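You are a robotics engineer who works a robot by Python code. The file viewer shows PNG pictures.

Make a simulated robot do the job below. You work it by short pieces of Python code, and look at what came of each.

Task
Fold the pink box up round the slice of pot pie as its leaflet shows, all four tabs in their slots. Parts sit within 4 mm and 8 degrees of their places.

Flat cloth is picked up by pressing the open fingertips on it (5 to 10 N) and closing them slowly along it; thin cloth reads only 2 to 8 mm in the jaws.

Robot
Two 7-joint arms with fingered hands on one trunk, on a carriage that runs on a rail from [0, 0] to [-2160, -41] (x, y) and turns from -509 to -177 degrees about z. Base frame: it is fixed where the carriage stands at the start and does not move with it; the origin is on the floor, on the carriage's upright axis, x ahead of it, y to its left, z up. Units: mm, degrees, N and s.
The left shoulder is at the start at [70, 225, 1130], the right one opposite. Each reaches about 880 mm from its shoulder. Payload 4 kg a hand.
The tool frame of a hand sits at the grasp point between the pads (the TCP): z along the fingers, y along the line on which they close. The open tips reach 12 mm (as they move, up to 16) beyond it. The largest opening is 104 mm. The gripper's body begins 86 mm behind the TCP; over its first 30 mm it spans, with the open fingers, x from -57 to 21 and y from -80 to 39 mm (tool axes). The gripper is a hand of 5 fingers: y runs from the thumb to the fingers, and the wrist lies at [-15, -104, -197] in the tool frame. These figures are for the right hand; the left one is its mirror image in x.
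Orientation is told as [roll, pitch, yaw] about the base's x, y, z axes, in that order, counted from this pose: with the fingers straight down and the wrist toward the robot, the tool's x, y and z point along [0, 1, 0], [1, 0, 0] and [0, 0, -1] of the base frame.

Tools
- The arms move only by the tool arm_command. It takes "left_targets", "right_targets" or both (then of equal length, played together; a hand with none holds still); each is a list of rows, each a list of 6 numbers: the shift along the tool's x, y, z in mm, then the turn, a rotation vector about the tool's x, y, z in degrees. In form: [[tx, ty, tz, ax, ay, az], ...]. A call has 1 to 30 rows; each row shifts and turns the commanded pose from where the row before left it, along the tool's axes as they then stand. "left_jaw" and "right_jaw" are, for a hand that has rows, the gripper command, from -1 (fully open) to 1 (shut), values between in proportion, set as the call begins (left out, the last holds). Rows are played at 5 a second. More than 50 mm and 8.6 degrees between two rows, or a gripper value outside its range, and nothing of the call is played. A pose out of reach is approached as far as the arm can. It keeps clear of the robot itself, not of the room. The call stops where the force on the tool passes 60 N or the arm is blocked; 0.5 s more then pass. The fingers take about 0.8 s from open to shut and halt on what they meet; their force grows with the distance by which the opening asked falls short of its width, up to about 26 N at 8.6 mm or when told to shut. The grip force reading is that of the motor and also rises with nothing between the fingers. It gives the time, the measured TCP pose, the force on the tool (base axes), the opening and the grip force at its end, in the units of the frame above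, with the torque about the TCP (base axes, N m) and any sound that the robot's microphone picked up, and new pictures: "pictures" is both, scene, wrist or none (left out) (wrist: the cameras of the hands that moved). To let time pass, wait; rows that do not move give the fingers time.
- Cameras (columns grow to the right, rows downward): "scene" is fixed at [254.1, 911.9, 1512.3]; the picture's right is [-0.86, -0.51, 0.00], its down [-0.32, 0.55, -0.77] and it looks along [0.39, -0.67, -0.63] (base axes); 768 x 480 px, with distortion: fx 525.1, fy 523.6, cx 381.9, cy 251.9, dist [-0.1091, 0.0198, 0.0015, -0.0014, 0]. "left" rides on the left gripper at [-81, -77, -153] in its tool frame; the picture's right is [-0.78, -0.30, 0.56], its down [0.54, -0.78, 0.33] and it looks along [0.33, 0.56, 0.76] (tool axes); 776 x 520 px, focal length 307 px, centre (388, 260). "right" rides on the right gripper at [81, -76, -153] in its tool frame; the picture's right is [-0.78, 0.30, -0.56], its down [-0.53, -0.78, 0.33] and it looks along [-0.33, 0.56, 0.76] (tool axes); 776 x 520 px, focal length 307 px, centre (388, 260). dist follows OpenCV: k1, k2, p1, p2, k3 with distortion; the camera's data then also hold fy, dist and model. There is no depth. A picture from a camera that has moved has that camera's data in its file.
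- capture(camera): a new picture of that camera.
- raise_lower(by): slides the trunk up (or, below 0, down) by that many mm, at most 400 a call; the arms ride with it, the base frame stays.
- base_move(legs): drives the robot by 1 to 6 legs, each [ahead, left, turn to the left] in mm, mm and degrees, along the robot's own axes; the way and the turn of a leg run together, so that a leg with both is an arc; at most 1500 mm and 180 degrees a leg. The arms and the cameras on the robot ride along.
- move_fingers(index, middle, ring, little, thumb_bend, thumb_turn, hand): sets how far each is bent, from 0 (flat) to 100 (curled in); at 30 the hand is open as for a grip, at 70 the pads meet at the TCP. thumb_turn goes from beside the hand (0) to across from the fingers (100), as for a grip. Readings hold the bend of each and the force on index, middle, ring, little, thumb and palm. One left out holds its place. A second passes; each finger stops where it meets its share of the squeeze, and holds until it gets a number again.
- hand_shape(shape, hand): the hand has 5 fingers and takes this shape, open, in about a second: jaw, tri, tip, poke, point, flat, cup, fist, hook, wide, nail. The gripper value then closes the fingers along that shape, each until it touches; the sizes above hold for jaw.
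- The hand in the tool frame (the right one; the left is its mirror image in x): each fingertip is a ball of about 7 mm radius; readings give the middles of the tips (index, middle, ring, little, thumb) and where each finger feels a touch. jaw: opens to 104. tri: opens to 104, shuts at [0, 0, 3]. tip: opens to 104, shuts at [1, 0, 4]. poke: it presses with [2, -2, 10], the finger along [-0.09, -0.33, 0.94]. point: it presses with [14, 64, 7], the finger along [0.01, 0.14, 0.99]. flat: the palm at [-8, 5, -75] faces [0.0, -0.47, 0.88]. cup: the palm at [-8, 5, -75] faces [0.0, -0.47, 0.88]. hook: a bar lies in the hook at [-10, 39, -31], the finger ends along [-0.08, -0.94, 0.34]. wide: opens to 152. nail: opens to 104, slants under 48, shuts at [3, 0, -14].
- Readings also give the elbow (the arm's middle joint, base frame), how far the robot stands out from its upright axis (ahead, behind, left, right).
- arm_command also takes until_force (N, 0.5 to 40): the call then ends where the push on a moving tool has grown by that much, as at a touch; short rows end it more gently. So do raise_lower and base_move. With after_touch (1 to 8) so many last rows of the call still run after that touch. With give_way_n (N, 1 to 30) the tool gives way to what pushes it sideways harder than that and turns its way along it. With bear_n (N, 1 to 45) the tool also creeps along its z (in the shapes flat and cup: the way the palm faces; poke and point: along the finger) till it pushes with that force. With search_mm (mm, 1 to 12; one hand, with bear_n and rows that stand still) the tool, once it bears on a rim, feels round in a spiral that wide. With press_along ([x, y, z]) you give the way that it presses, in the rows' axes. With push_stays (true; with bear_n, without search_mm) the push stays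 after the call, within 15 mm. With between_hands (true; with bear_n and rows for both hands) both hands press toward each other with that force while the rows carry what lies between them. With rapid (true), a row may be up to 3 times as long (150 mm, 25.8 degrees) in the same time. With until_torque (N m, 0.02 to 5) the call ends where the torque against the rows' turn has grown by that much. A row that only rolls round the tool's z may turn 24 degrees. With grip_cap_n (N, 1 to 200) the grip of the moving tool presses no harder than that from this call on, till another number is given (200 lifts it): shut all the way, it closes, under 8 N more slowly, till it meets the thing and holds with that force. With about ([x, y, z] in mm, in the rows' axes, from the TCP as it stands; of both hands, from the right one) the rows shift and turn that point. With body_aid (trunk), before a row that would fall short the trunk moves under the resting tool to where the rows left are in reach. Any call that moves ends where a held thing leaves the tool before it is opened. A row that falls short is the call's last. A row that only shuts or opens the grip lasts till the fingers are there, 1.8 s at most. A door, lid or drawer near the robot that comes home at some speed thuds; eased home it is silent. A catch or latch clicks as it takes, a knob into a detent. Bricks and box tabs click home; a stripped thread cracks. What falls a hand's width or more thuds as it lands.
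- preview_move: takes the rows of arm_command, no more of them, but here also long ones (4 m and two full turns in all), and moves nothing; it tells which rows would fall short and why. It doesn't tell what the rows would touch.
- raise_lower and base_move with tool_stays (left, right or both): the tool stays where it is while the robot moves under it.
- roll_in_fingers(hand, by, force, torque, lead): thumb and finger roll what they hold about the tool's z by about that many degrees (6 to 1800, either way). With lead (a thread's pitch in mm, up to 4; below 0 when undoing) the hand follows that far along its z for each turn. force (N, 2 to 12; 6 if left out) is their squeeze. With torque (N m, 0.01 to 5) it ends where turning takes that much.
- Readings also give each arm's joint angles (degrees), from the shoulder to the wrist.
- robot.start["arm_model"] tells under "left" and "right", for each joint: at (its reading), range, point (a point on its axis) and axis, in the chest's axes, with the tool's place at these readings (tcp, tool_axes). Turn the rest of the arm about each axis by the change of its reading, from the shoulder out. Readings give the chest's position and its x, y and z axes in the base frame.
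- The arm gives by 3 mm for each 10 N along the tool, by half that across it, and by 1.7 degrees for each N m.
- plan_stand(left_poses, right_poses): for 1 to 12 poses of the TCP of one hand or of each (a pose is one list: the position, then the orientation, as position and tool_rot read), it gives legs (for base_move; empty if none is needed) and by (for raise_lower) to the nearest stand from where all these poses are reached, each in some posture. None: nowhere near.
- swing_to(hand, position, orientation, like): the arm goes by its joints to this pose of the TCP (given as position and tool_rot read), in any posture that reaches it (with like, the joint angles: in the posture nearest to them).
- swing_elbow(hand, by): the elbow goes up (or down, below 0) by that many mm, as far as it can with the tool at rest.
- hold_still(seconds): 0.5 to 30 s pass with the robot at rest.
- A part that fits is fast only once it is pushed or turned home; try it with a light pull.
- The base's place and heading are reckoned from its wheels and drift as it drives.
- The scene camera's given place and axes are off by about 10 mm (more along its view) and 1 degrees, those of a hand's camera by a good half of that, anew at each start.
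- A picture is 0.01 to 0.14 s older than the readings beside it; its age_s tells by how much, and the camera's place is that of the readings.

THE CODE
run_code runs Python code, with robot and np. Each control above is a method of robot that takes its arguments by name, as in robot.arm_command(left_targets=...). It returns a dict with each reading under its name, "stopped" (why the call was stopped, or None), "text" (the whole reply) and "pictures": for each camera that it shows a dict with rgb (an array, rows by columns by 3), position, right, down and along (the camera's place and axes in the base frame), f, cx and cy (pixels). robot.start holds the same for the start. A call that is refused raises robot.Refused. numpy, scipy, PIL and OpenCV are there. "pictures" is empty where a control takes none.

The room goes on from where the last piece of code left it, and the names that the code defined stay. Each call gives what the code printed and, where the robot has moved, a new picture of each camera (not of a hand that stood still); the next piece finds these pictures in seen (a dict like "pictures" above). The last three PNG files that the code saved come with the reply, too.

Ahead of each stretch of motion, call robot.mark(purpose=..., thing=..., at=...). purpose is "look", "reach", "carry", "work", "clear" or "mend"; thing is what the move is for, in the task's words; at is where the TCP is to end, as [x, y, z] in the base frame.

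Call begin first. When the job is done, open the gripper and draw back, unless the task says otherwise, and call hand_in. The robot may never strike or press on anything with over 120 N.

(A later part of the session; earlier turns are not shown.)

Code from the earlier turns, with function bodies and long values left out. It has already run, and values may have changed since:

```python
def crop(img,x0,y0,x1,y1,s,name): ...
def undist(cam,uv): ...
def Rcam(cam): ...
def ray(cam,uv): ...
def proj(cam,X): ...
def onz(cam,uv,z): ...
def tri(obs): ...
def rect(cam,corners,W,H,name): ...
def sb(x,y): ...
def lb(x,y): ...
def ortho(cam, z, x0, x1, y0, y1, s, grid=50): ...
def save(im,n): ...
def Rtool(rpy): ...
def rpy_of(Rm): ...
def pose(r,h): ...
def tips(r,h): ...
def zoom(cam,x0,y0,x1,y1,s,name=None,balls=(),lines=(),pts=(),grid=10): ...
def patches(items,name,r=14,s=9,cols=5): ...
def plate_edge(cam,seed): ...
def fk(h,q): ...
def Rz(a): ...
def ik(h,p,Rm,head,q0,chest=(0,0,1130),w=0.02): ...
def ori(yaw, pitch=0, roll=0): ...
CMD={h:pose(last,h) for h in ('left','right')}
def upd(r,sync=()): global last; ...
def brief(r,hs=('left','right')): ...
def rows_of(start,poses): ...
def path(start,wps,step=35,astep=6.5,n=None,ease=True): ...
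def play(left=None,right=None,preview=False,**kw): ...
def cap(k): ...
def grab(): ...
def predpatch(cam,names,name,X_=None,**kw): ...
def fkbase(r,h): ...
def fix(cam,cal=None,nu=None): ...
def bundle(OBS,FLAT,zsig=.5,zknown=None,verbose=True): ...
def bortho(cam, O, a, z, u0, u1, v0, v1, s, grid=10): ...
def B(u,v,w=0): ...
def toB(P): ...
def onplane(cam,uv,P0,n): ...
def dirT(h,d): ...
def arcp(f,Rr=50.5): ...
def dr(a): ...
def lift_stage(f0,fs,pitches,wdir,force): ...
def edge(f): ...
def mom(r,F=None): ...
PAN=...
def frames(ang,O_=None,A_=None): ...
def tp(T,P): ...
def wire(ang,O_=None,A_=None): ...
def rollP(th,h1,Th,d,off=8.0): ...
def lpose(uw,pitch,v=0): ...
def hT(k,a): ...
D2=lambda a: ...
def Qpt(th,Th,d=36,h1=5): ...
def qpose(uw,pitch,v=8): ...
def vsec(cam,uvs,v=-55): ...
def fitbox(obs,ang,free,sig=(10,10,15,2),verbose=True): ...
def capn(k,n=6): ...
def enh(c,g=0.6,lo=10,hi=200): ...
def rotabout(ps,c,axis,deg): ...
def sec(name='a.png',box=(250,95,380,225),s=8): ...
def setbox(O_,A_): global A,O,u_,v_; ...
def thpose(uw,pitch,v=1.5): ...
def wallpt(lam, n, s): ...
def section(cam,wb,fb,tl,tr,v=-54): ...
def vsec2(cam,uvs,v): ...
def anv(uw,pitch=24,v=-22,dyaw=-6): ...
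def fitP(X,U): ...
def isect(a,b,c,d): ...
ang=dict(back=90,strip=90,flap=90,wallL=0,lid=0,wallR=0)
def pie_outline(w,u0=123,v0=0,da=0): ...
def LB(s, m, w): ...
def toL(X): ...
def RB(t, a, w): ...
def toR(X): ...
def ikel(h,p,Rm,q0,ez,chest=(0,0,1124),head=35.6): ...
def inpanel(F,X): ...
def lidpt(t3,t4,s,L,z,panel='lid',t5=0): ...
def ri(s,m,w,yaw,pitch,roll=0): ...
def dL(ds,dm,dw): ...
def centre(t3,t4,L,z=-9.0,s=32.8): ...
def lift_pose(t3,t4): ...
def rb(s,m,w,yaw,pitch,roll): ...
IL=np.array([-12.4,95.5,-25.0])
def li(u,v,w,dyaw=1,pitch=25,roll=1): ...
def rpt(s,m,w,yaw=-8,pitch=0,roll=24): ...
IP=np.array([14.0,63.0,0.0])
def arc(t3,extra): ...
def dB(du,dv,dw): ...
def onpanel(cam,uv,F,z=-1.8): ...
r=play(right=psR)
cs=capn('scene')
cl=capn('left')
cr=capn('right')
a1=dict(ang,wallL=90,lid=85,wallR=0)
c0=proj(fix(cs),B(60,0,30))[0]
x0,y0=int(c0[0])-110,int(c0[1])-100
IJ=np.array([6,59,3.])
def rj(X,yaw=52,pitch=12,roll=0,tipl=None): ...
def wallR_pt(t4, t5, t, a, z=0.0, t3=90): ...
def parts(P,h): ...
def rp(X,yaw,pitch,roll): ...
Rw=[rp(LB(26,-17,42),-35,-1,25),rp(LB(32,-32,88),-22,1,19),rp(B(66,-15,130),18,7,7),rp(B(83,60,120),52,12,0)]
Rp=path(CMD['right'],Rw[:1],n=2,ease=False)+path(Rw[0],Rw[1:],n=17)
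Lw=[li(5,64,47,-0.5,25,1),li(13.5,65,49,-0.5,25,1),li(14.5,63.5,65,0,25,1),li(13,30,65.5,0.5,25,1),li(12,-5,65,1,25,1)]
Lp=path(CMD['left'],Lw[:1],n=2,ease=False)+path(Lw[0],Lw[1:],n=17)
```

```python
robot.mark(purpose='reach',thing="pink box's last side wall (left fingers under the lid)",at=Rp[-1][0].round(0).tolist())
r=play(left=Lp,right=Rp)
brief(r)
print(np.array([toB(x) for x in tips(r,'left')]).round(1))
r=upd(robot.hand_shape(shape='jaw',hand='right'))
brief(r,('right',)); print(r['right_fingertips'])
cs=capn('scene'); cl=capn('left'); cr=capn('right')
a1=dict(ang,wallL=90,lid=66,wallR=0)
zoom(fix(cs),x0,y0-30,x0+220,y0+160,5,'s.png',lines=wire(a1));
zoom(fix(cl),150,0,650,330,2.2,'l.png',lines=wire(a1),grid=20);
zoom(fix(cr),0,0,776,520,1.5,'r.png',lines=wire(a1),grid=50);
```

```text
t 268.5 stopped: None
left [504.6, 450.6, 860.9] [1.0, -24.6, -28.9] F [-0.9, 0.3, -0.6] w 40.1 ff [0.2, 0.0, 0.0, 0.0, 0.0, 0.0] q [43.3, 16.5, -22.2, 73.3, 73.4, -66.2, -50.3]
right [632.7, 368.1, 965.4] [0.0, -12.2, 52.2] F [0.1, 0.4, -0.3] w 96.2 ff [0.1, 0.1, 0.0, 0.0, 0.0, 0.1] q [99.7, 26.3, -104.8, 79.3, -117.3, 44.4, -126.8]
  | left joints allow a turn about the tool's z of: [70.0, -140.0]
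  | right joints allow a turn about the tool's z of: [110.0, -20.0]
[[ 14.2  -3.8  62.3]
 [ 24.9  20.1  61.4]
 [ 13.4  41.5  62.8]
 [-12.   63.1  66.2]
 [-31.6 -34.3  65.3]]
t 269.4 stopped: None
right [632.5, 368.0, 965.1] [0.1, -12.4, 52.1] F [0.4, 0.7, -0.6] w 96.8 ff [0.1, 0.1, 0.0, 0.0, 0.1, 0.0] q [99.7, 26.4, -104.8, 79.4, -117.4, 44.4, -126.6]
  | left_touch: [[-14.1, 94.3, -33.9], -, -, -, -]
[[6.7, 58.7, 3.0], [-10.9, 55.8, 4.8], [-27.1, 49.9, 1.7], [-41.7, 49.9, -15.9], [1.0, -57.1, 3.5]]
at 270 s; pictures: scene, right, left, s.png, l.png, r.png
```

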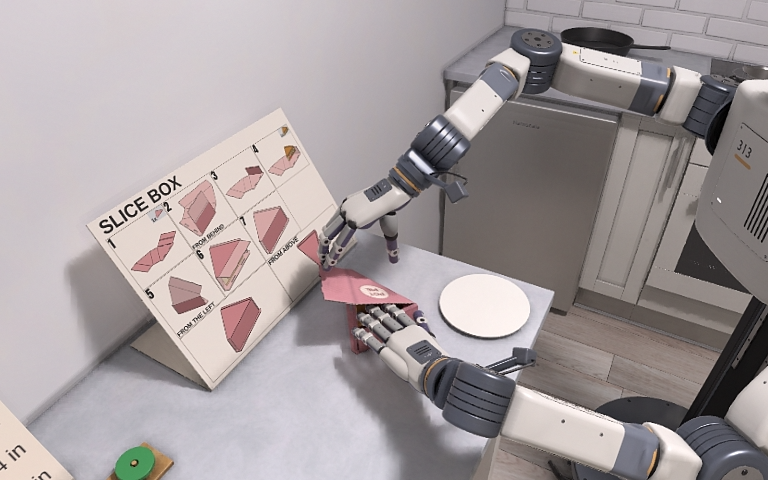

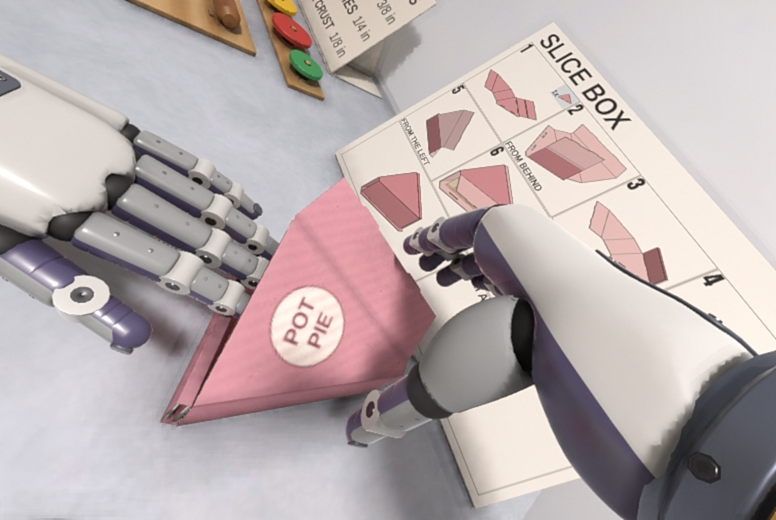

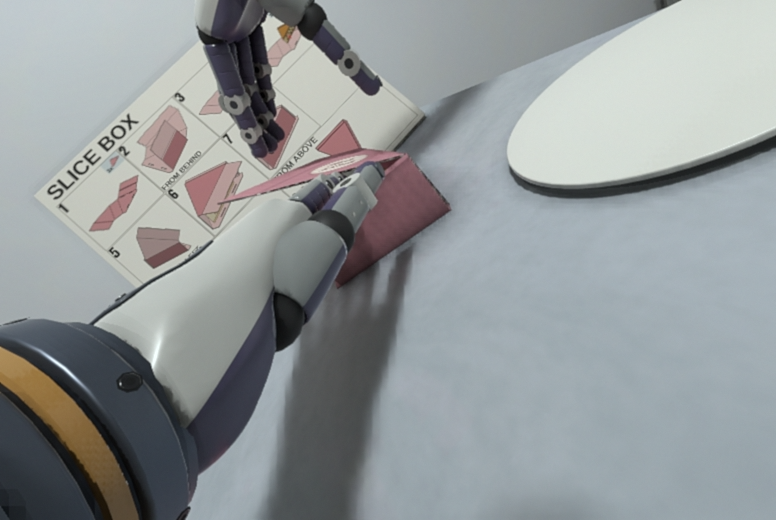

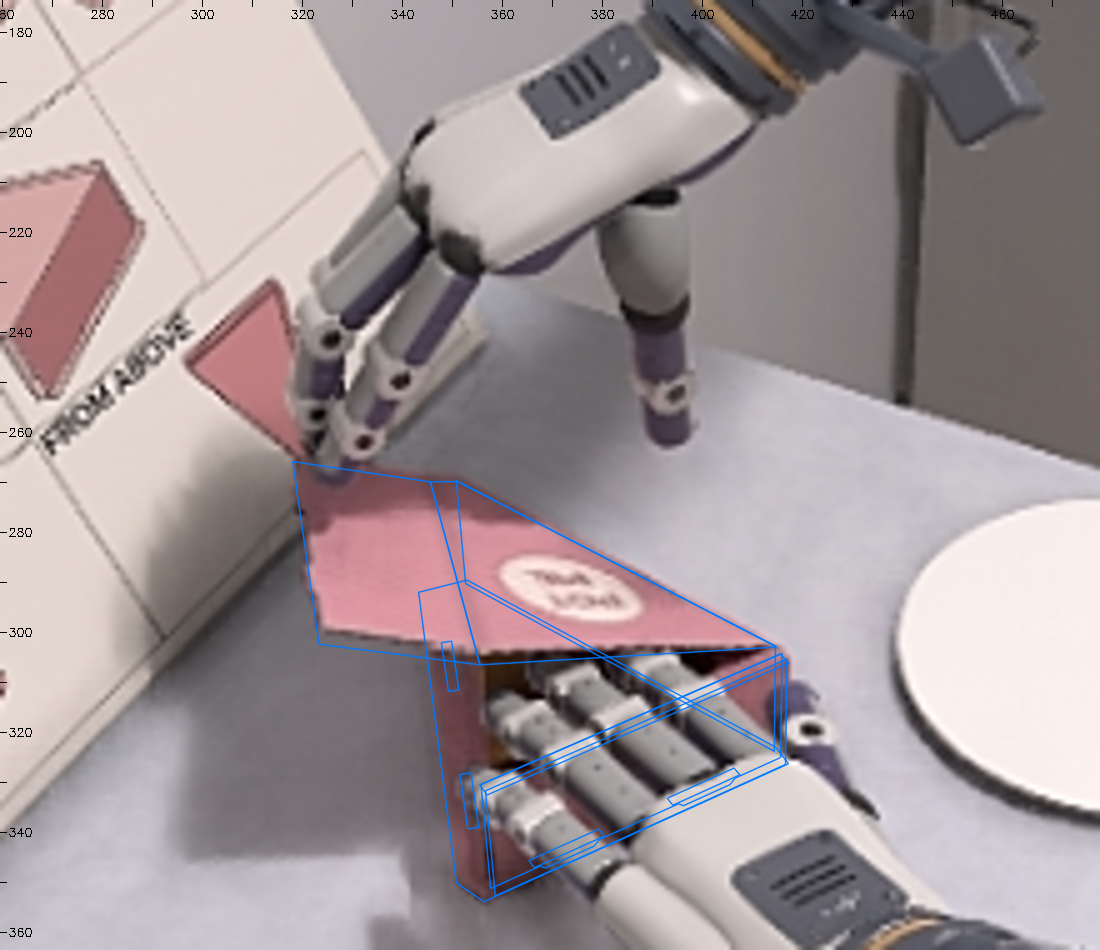

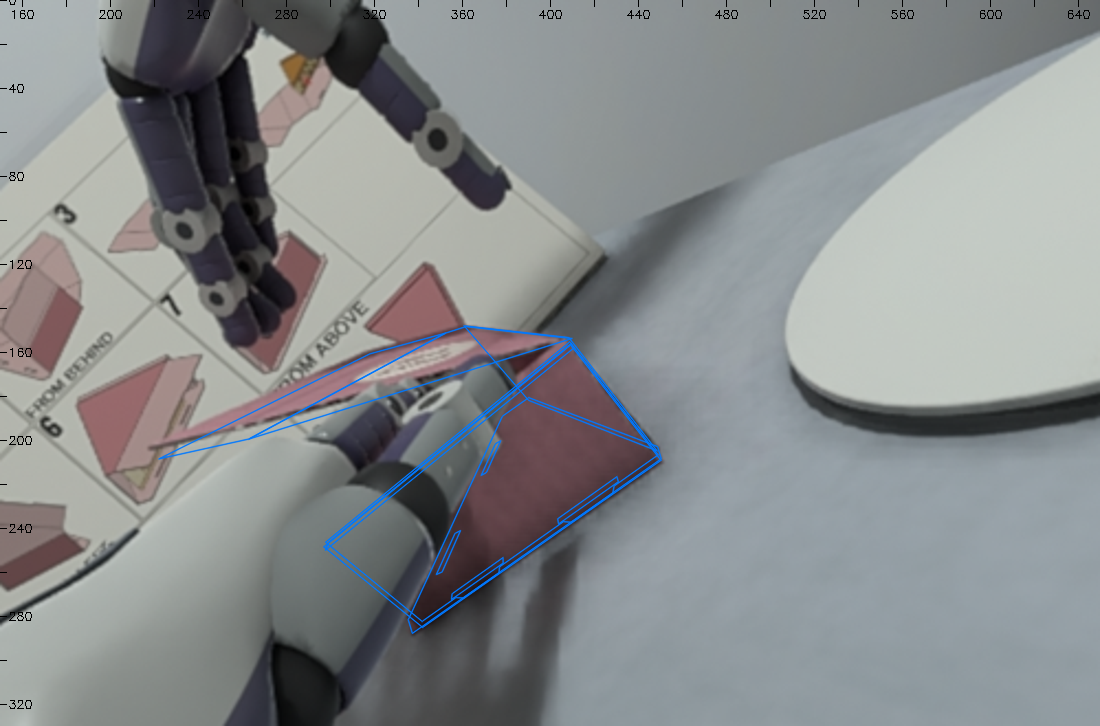

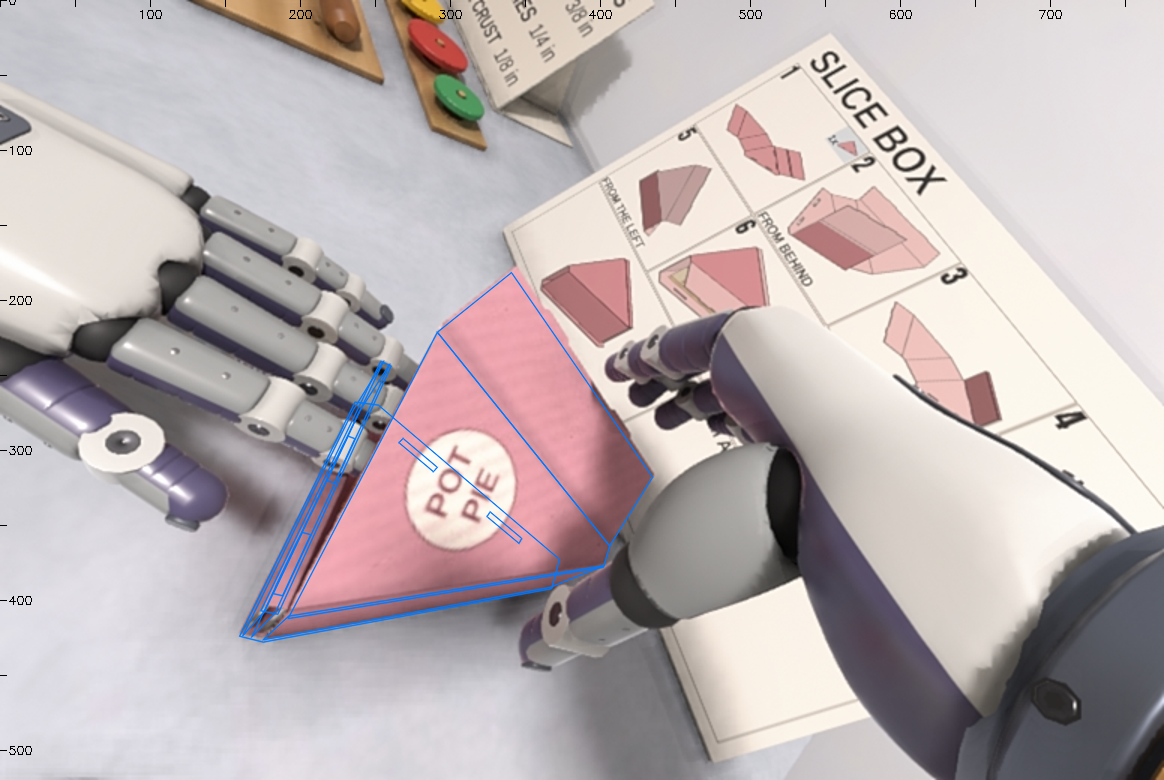

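```python
Lp=path(CMD['left'],[li(11,-5,51,1,25,1)],n=6)
Rg=rj(wallR_pt(68,0,60,35,14),52,12)
Rp=path(CMD['right'],[Rg],n=6)
robot.mark(purpose='reach',thing="pink box's last side wall",at=Rg[0].round(0).tolist())
r=play(left=Lp+[Lp[-1]]*2,right=Rp)
brief(r)
print(np.array([toB(x) for x in tips(r,'left')]).round(1))
print(np.array([toB(x) for x in tips(r,'right')]).round(1)); print(r['right_fingertips'])
cs=capn('scene'); cl=capn('left'); cr=capn('right')
a1=dict(ang,wallL=90,lid=70,wallR=0)
zoom(fix(cs),x0,y0-30,x0+220,y0+160,5,'s.png',lines=wire(a1));
zoom(fix(cl),150,0,650,330,2.2,'l.png',lines=wire(a1),grid=20);
zoom(fix(cr),100,120,600,500,2.2,'r.png',lines=wire(a1),grid=20);
```

```text
t 271.5 stopped: None
left [505.3, 450.2, 849.2] [1.0, -25.1, -28.7] F [-0.6, -0.1, 4.9] w 40.2 ff [2.7, 0.3, 1.8, 0.0, 0.0, 0.0] q [42.2, 16.3, -21.9, 72.6, 73.8, -65.2, -51.9]
right [624.7, 370.8, 944.9] [0.0, -12.4, 52.1] F [-0.1, -0.5, 0.1] w 101.7 ff [0.0, 0.0, 0.0, 0.1, 0.1, 0.0] q [97.7, 25.7, -105.4, 80.0, -121.1, 43.7, -123.3]
  | left_mean force: [1.03, 0.21, 4.65]
  | left_touch: [[-12.1, 90.2, -27.4], [11.3, 89.6, -26.9], [32.8, 90.5, -26.1], -, -]
  | right_mean force: [-0.28, -0.23, 0.31]
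  | left joints allow a turn about the tool's z of: [70.0, -130.0]
  | right joints allow a turn about the tool's z of: [110.0, -20.0]
[[ 15.   -3.   54.3]
 [ 25.1  20.2  52.7]
 [ 14.   42.2  55. ]
 [-12.   63.3  55. ]
 [-31.2 -34.2  53.9]]
[[ 81.7  56.4  93.8]
 [ 99.5  53.9  92.7]
 [115.1  51.9  96.3]
 [130.   42.9 115.2]
 [ 71.5 -59.   69.7]]
[[6.7, 58.7, 3.0], [-11.3, 58.5, 4.1], [-27.0, 59.5, 0.6], [-43.0, 57.0, -19.3], [0.4, -59.5, 1.7]]
at 272 s; pictures: scene, right, left, s.png, l.png, r.png
```

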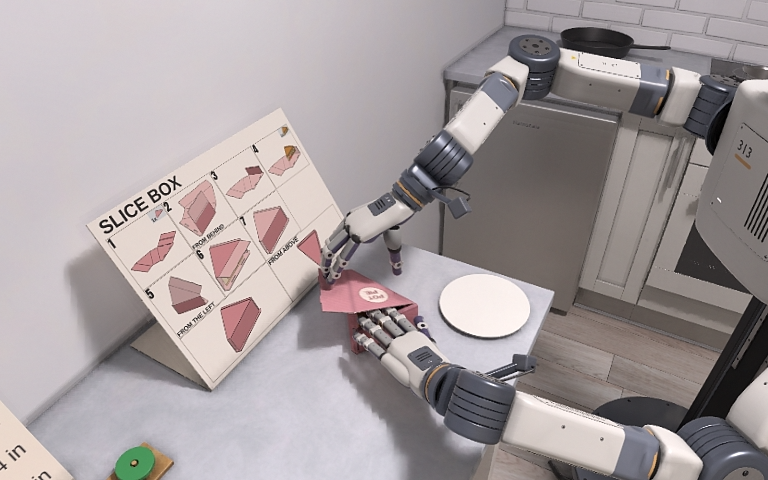

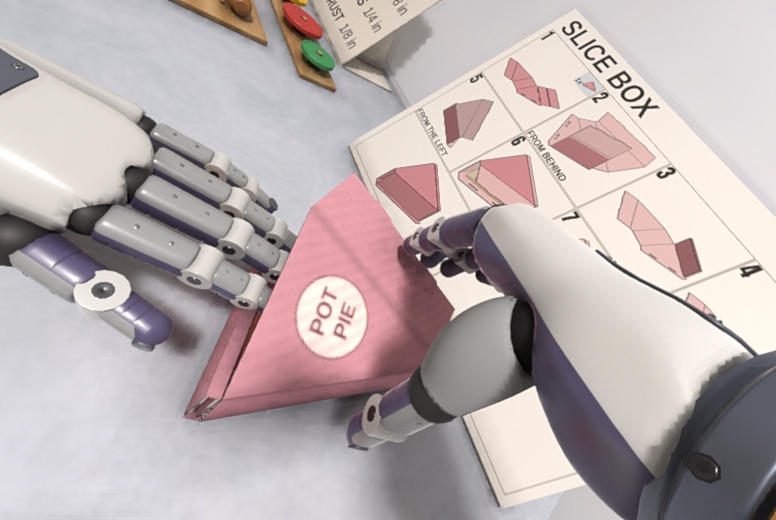

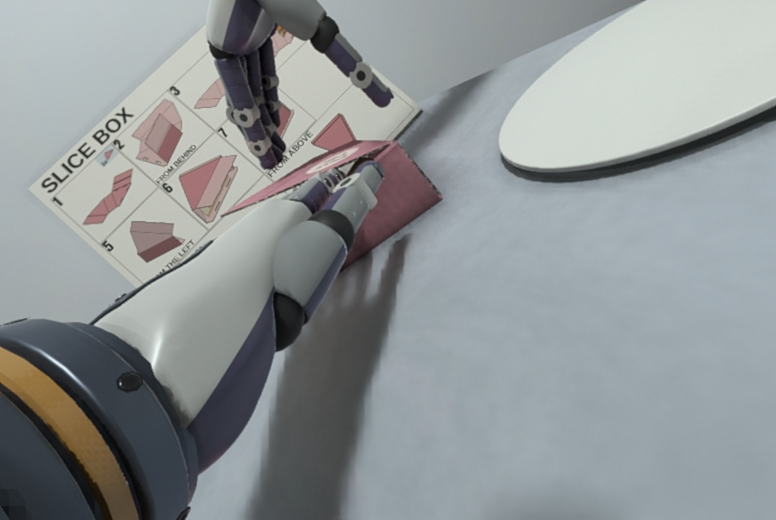

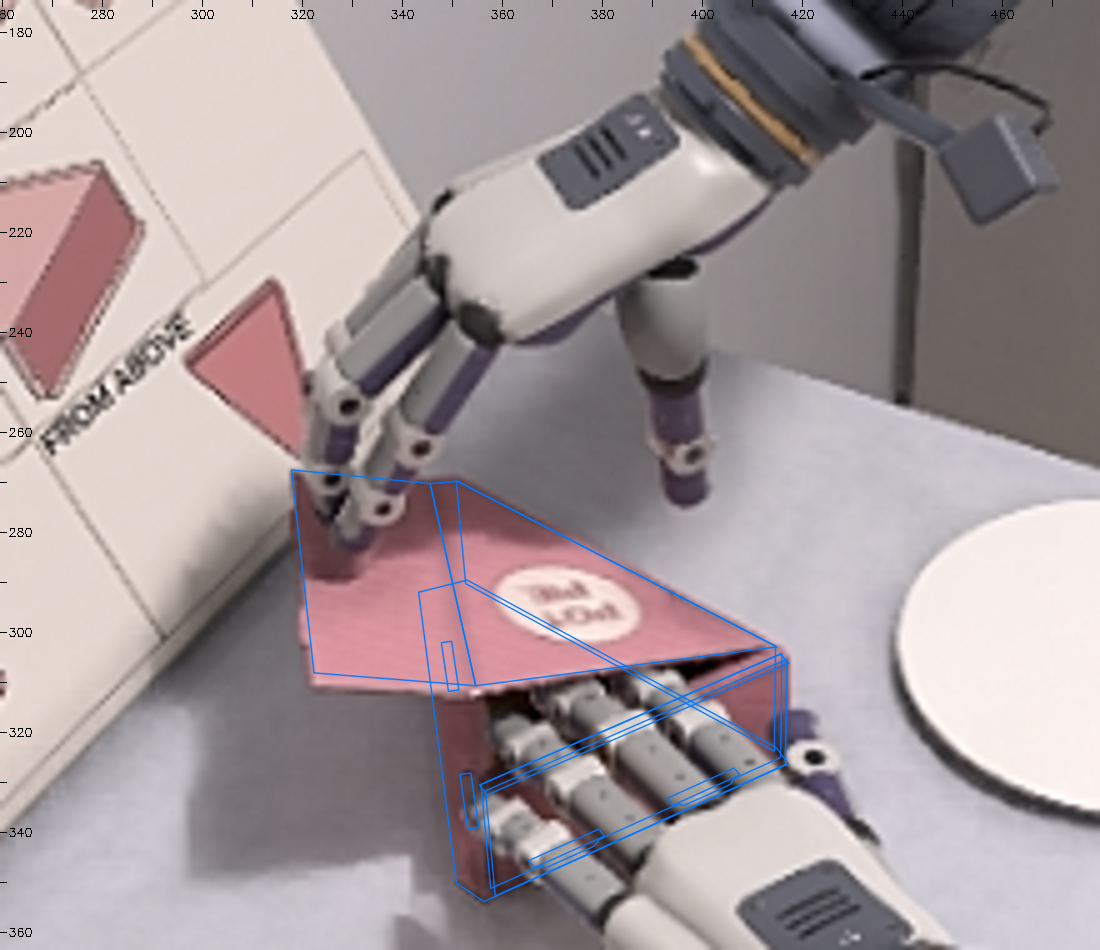

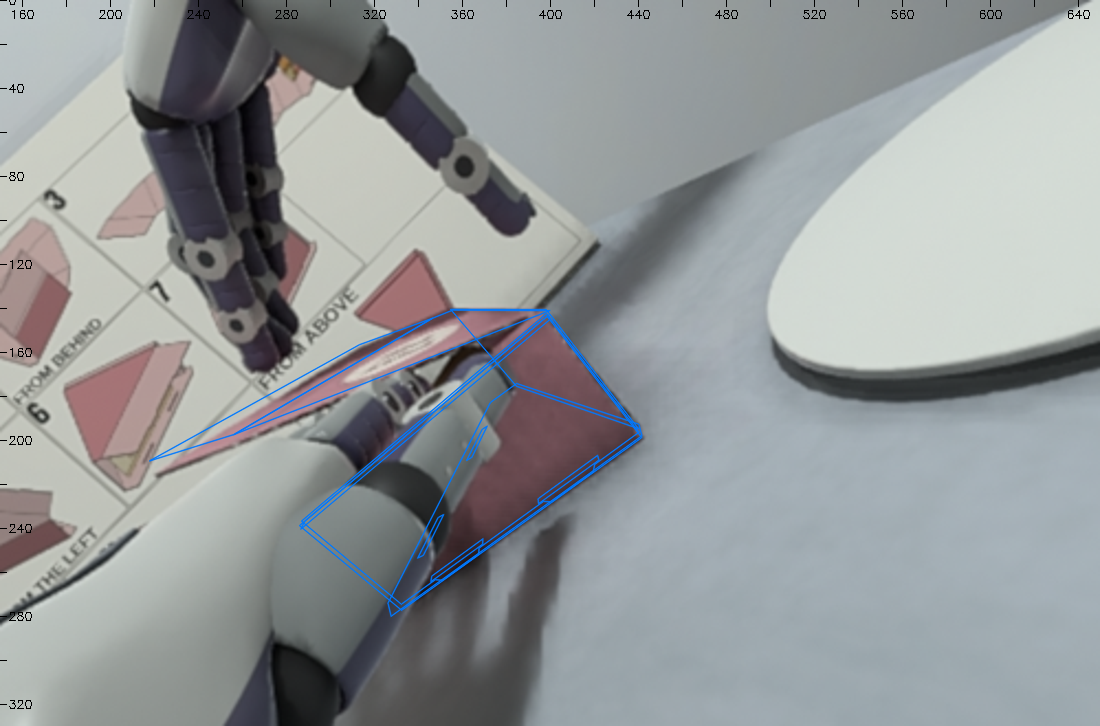

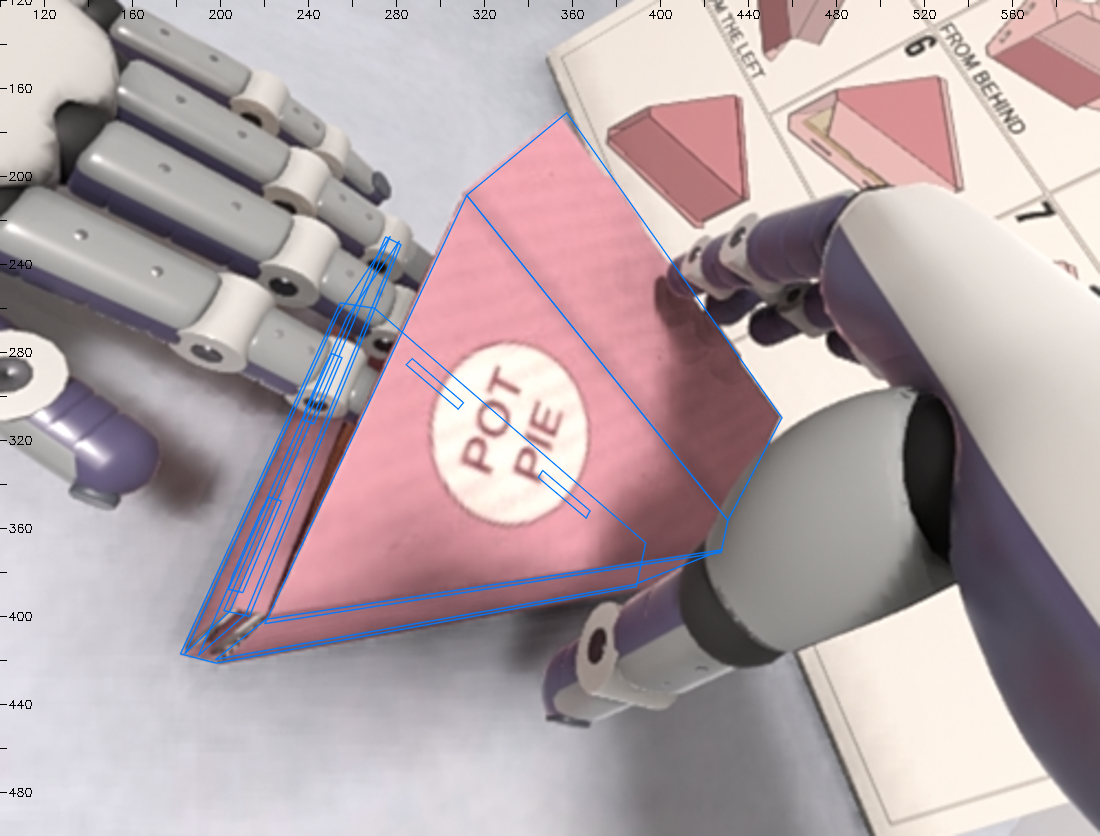

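```python
W=[rj(wallR_pt(74,t5,60,37,7),52,pt) for t5,pt in ((0,12),(15,10),(30,8),(45,5))]
Rp=path(CMD['right'],W,n=12)
robot.mark(purpose='work',thing="fold the pink box's last side wall down",at=W[-1][0].round(0).tolist())
r=play(right=Rp+[Rp[-1]]*2)
brief(r)
print(np.array([toB(x) for x in tips(r,'left')]).round(1))
print(np.array([toB(x) for x in tips(r,'right')]).round(1)); print(r['right_fingertips'])
cs=capn('scene'); cl=capn('left'); cr=capn('right')
a1=dict(ang,wallL=90,lid=74,wallR=45)
zoom(fix(cs),x0,y0-30,x0+220,y0+160,5,'s.png',lines=wire(a1));
zoom(fix(cl),150,0,650,330,2.2,'l.png',lines=wire(a1),grid=20);
zoom(fix(cr),100,120,600,500,2.2,'r.png',lines=wire(a1),grid=20);
```

```text
t 274.7 stopped: None
left [505.3, 450.3, 849.0] [1.1, -24.9, -28.8] F [-0.4, 0.0, 3.2] w 39.8 ff [4.8, 0.9, 1.6, 0.1, 0.1, 0.1] q [42.2, 16.3, -21.9, 72.6, 73.8, -65.1, -52.0]
right [624.3, 382.3, 910.4] [-0.1, -5.3, 51.8] F [3.2, 1.3, 0.8] w 101.2 ff [2.3, 0.0, 0.0, 0.0, 0.0, 0.0] q [95.1, 20.2, -105.7, 70.6, -111.3, 45.4, -132.2]
  | left_mean force: [0.42, -0.03, 4.01]
  | left_touch: [[-12.6, 92.5, -31.6], [11.5, 90.2, -27.9], [33.5, 90.5, -26.6], -, -]
  | right_mean force: [1.6, 0.61, 1.73]
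  | right_touch: [[7.4, 47.2, 8.5], -, -, -, -]
  | right joints allow a turn about the tool's z of: [90.0, -20.0]
[[ 15.2  -3.1  53.8]
 [ 25.3  20.1  52.2]
 [ 14.2  42.2  54.6]
 [-11.7  63.2  54.7]
 [-31.1 -34.2  53.5]]
[[ 75.6  59.4  49.3]
 [ 93.9  64.2  50.9]
 [109.5  62.5  54.5]
 [124.6  55.9  74.2]
 [ 64.9 -50.5  42.4]]
[[6.1, 51.0, 5.0], [-11.3, 58.5, 4.1], [-27.0, 59.5, 0.6], [-43.0, 57.0, -19.3], [0.4, -59.5, 1.7]]
at 275 s; pictures: scene, right, s.png, l.png, r.png
```

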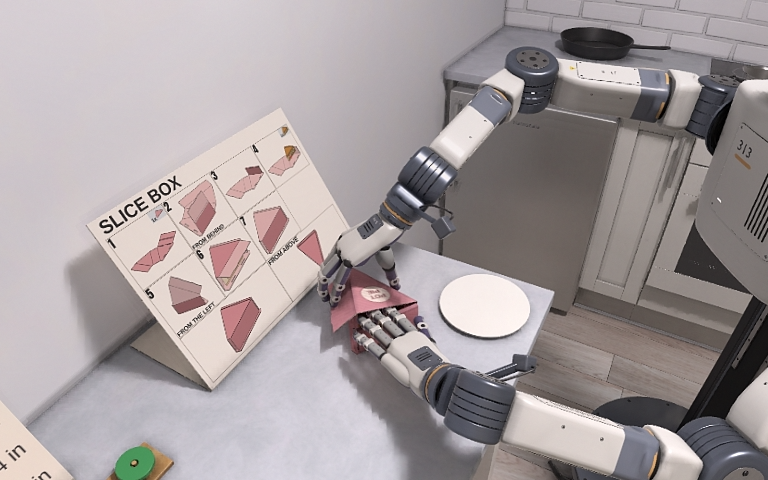

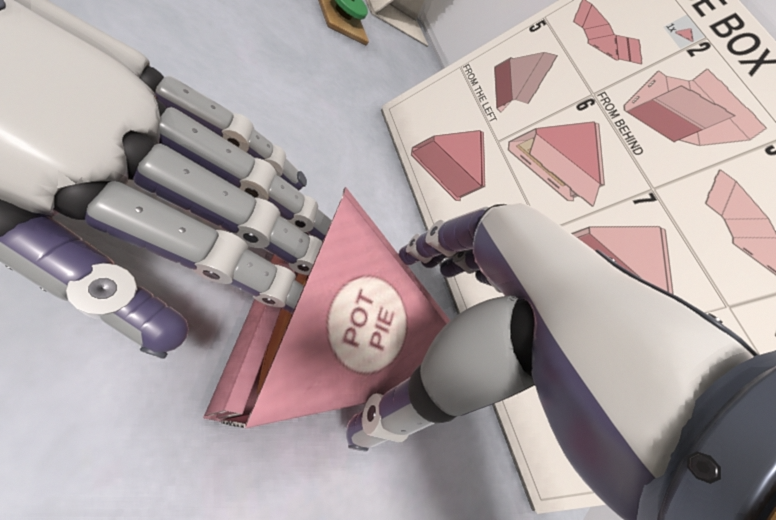

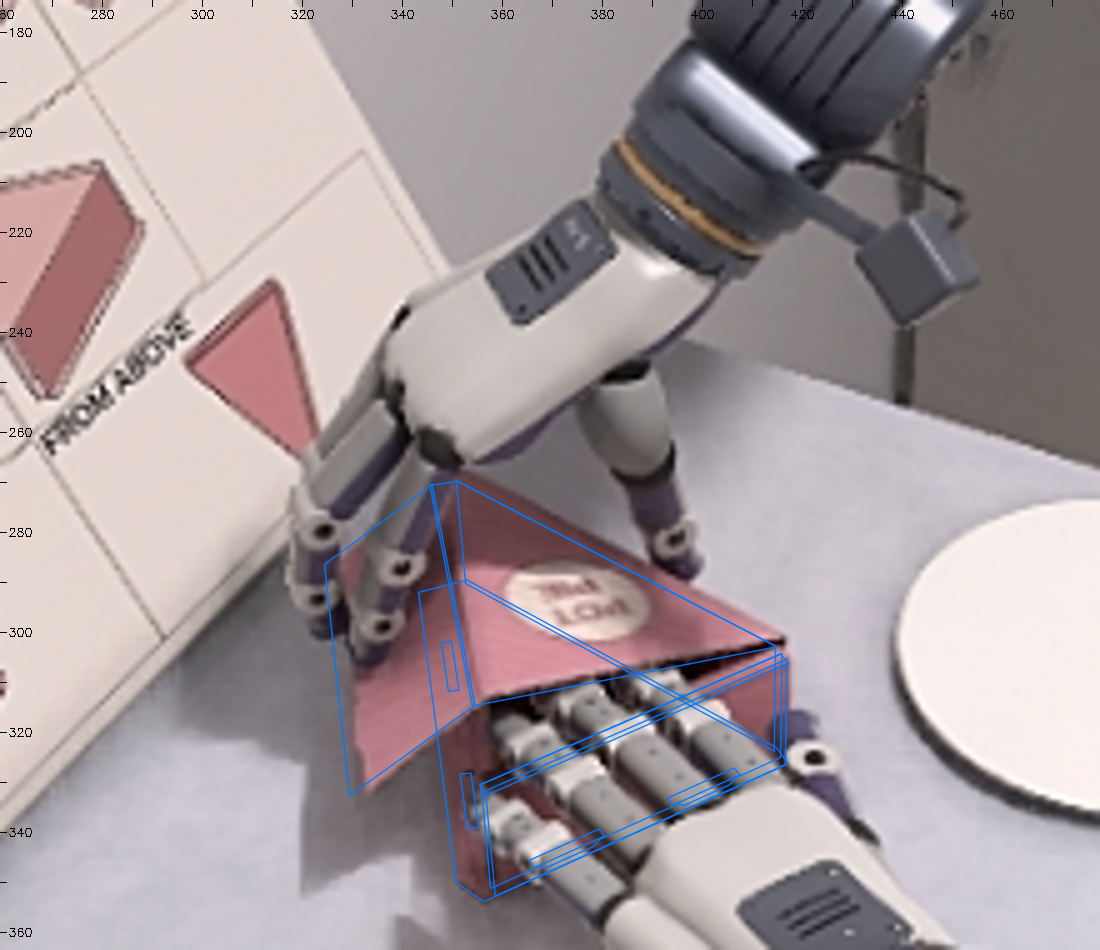

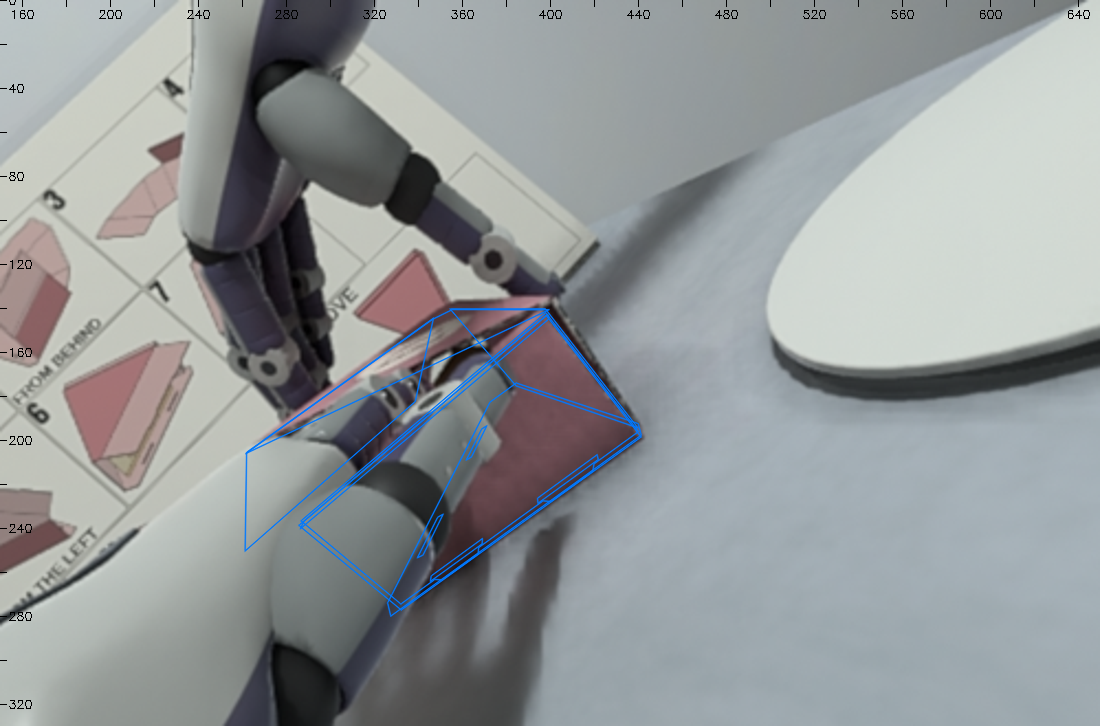

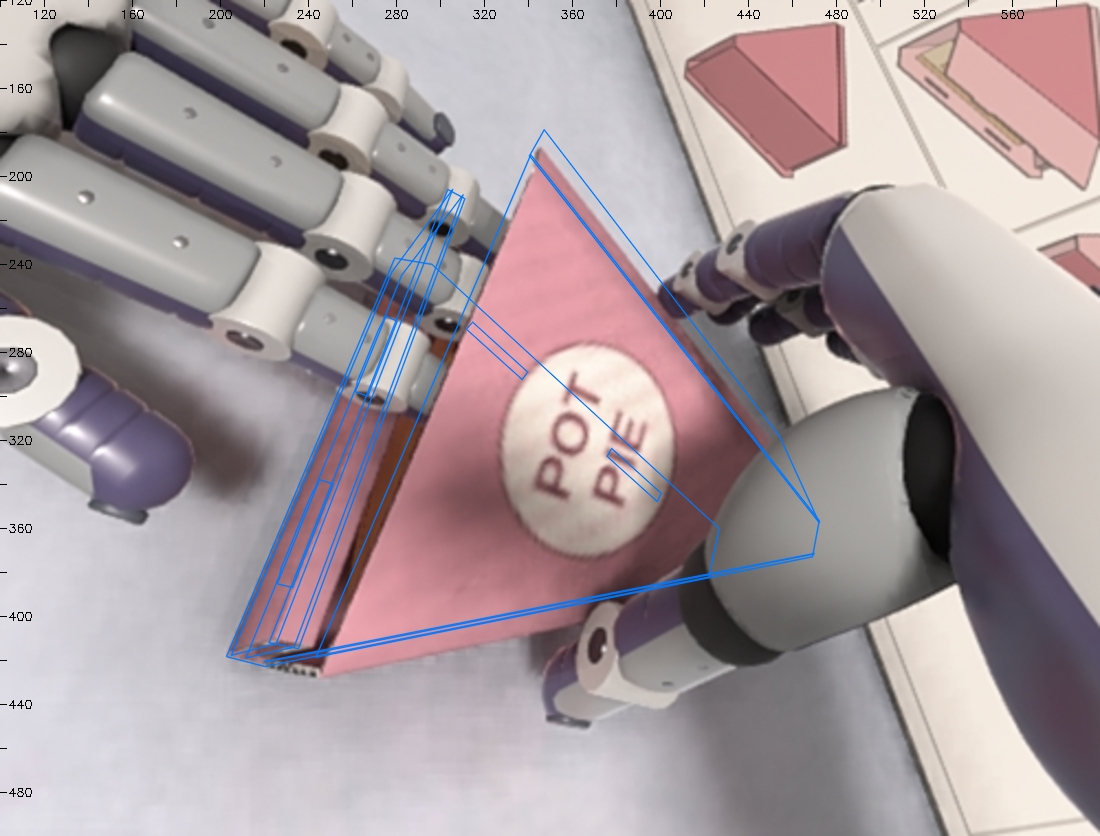

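```python
def rpinch(Xi,Xt,yaw=None):
    # pose whose index / thumb tips lie at Xi / Xt (opening follows from their distance)
    Xi=np.asarray(Xi); Xt=np.asarray(Xt); d=Xi-Xt; D=np.linalg.norm(d)
    yw=np.degrees(np.arctan2(d[1],d[0]))-np.degrees(np.arctan2(6,D)); pt=np.degrees(np.arcsin((d[2]+1.5)/D))
    Rm=ori(yw,pt,0); return ((Xi+Xt)/2-Rm@np.array([3,0,3.5]),Rm),D,yw,pt
Xt=LB(55,-9,39)
for t5 in (65,78,90):
    P,D,yw,pt=rpinch(wallR_pt(74,t5,59,37,7),Xt); print(t5,toB(P[0]).round(1),round(D,1),round(yw,1),round(pt,1))
print(toL(tips(r,'right')[4]))
P,D,yw,pt=rpinch(wallR_pt(74,66,59,37,7),Xt)
Rp=path(CMD['right'],[P],n=4,ease=False)
r=play(right=Rp+[Rp[-1]]*2,right_jaw=-0.7,grip_cap_n=12)
brief(r)
print(np.array([toB(x) for x in tips(r,'right')]).round(1)); print(r['right_fingertips']); print(toL(tips(r,'right')[4]))
cs=capn('scene'); cl=capn('left'); cr=capn('right')
a1=dict(ang,wallL=90,lid=74,wallR=66)
zoom(fix(cs),x0,y0-30,x0+220,y0+160,5,'s.png',lines=wire(a1));
zoom(fix(cl),150,0,650,330,2.2,'l.png',lines=wire(a1),grid=20);
zoom(fix(cr),100,120,600,500,2.2,'r.png',lines=wire(a1),grid=20);
```

```text
65 [69.3  6.9 43.3] 103.7 53.3 1.7
78 [67.7  4.3 40.6] 97.8 54.8 -1.3
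90 [66.2  1.4 38.9] 91.6 56.3 -3.6
[ 54.52855856 -15.46412467  42.41052549]
t 276.4 stopped: None
left [505.0, 450.4, 848.9] [1.1, -25.0, -28.6] F [-0.5, 1.0, 4.2] w 39.8 ff [5.6, 1.0, 1.5, 0.0, 0.1, 0.0] q [42.2, 16.3, -21.9, 72.6, 73.8, -65.1, -51.8]
right [620.6, 384.2, 903.4] [0.1, -1.6, 53.6] F [1.5, -2.7, 2.5] w 85.0 ff [1.7, 0.0, 0.0, 0.0, 3.5, 0.1] q [94.3, 18.3, -104.5, 66.3, -104.7, 47.2, -140.1]
  | left_mean force: [0.47, 1.26, 3.63]
  | left_touch: [[-12.6, 92.2, -32.8], [11.6, 90.2, -27.3], [33.2, 90.3, -26.2], -, -]
  | right_mean force: [0.66, -3.48, 2.94]
  | right_touch: [[6.8, 46.4, 7.0], -, -, -, [2.5, -45.0, -7.0]]
  | right joints allow a turn about the tool's z of: [80.0, -10.0]
[[ 71.1  58.6  40.1]
 [ 87.1  57.2  39.8]
 [102.5  51.1  44. ]
 [116.5  47.4  56.6]
 [ 65.4 -42.3  37.9]]
[[4.7, 50.6, 3.9], [-11.3, 51.1, 4.2], [-27.3, 46.9, -0.1], [-41.7, 45.3, -12.8], [-1.4, -50.3, 3.3]]
[57.97894103 -8.01966594 37.89439071]
at 277 s; pictures: scene, right, s.png, l.png, r.png
```

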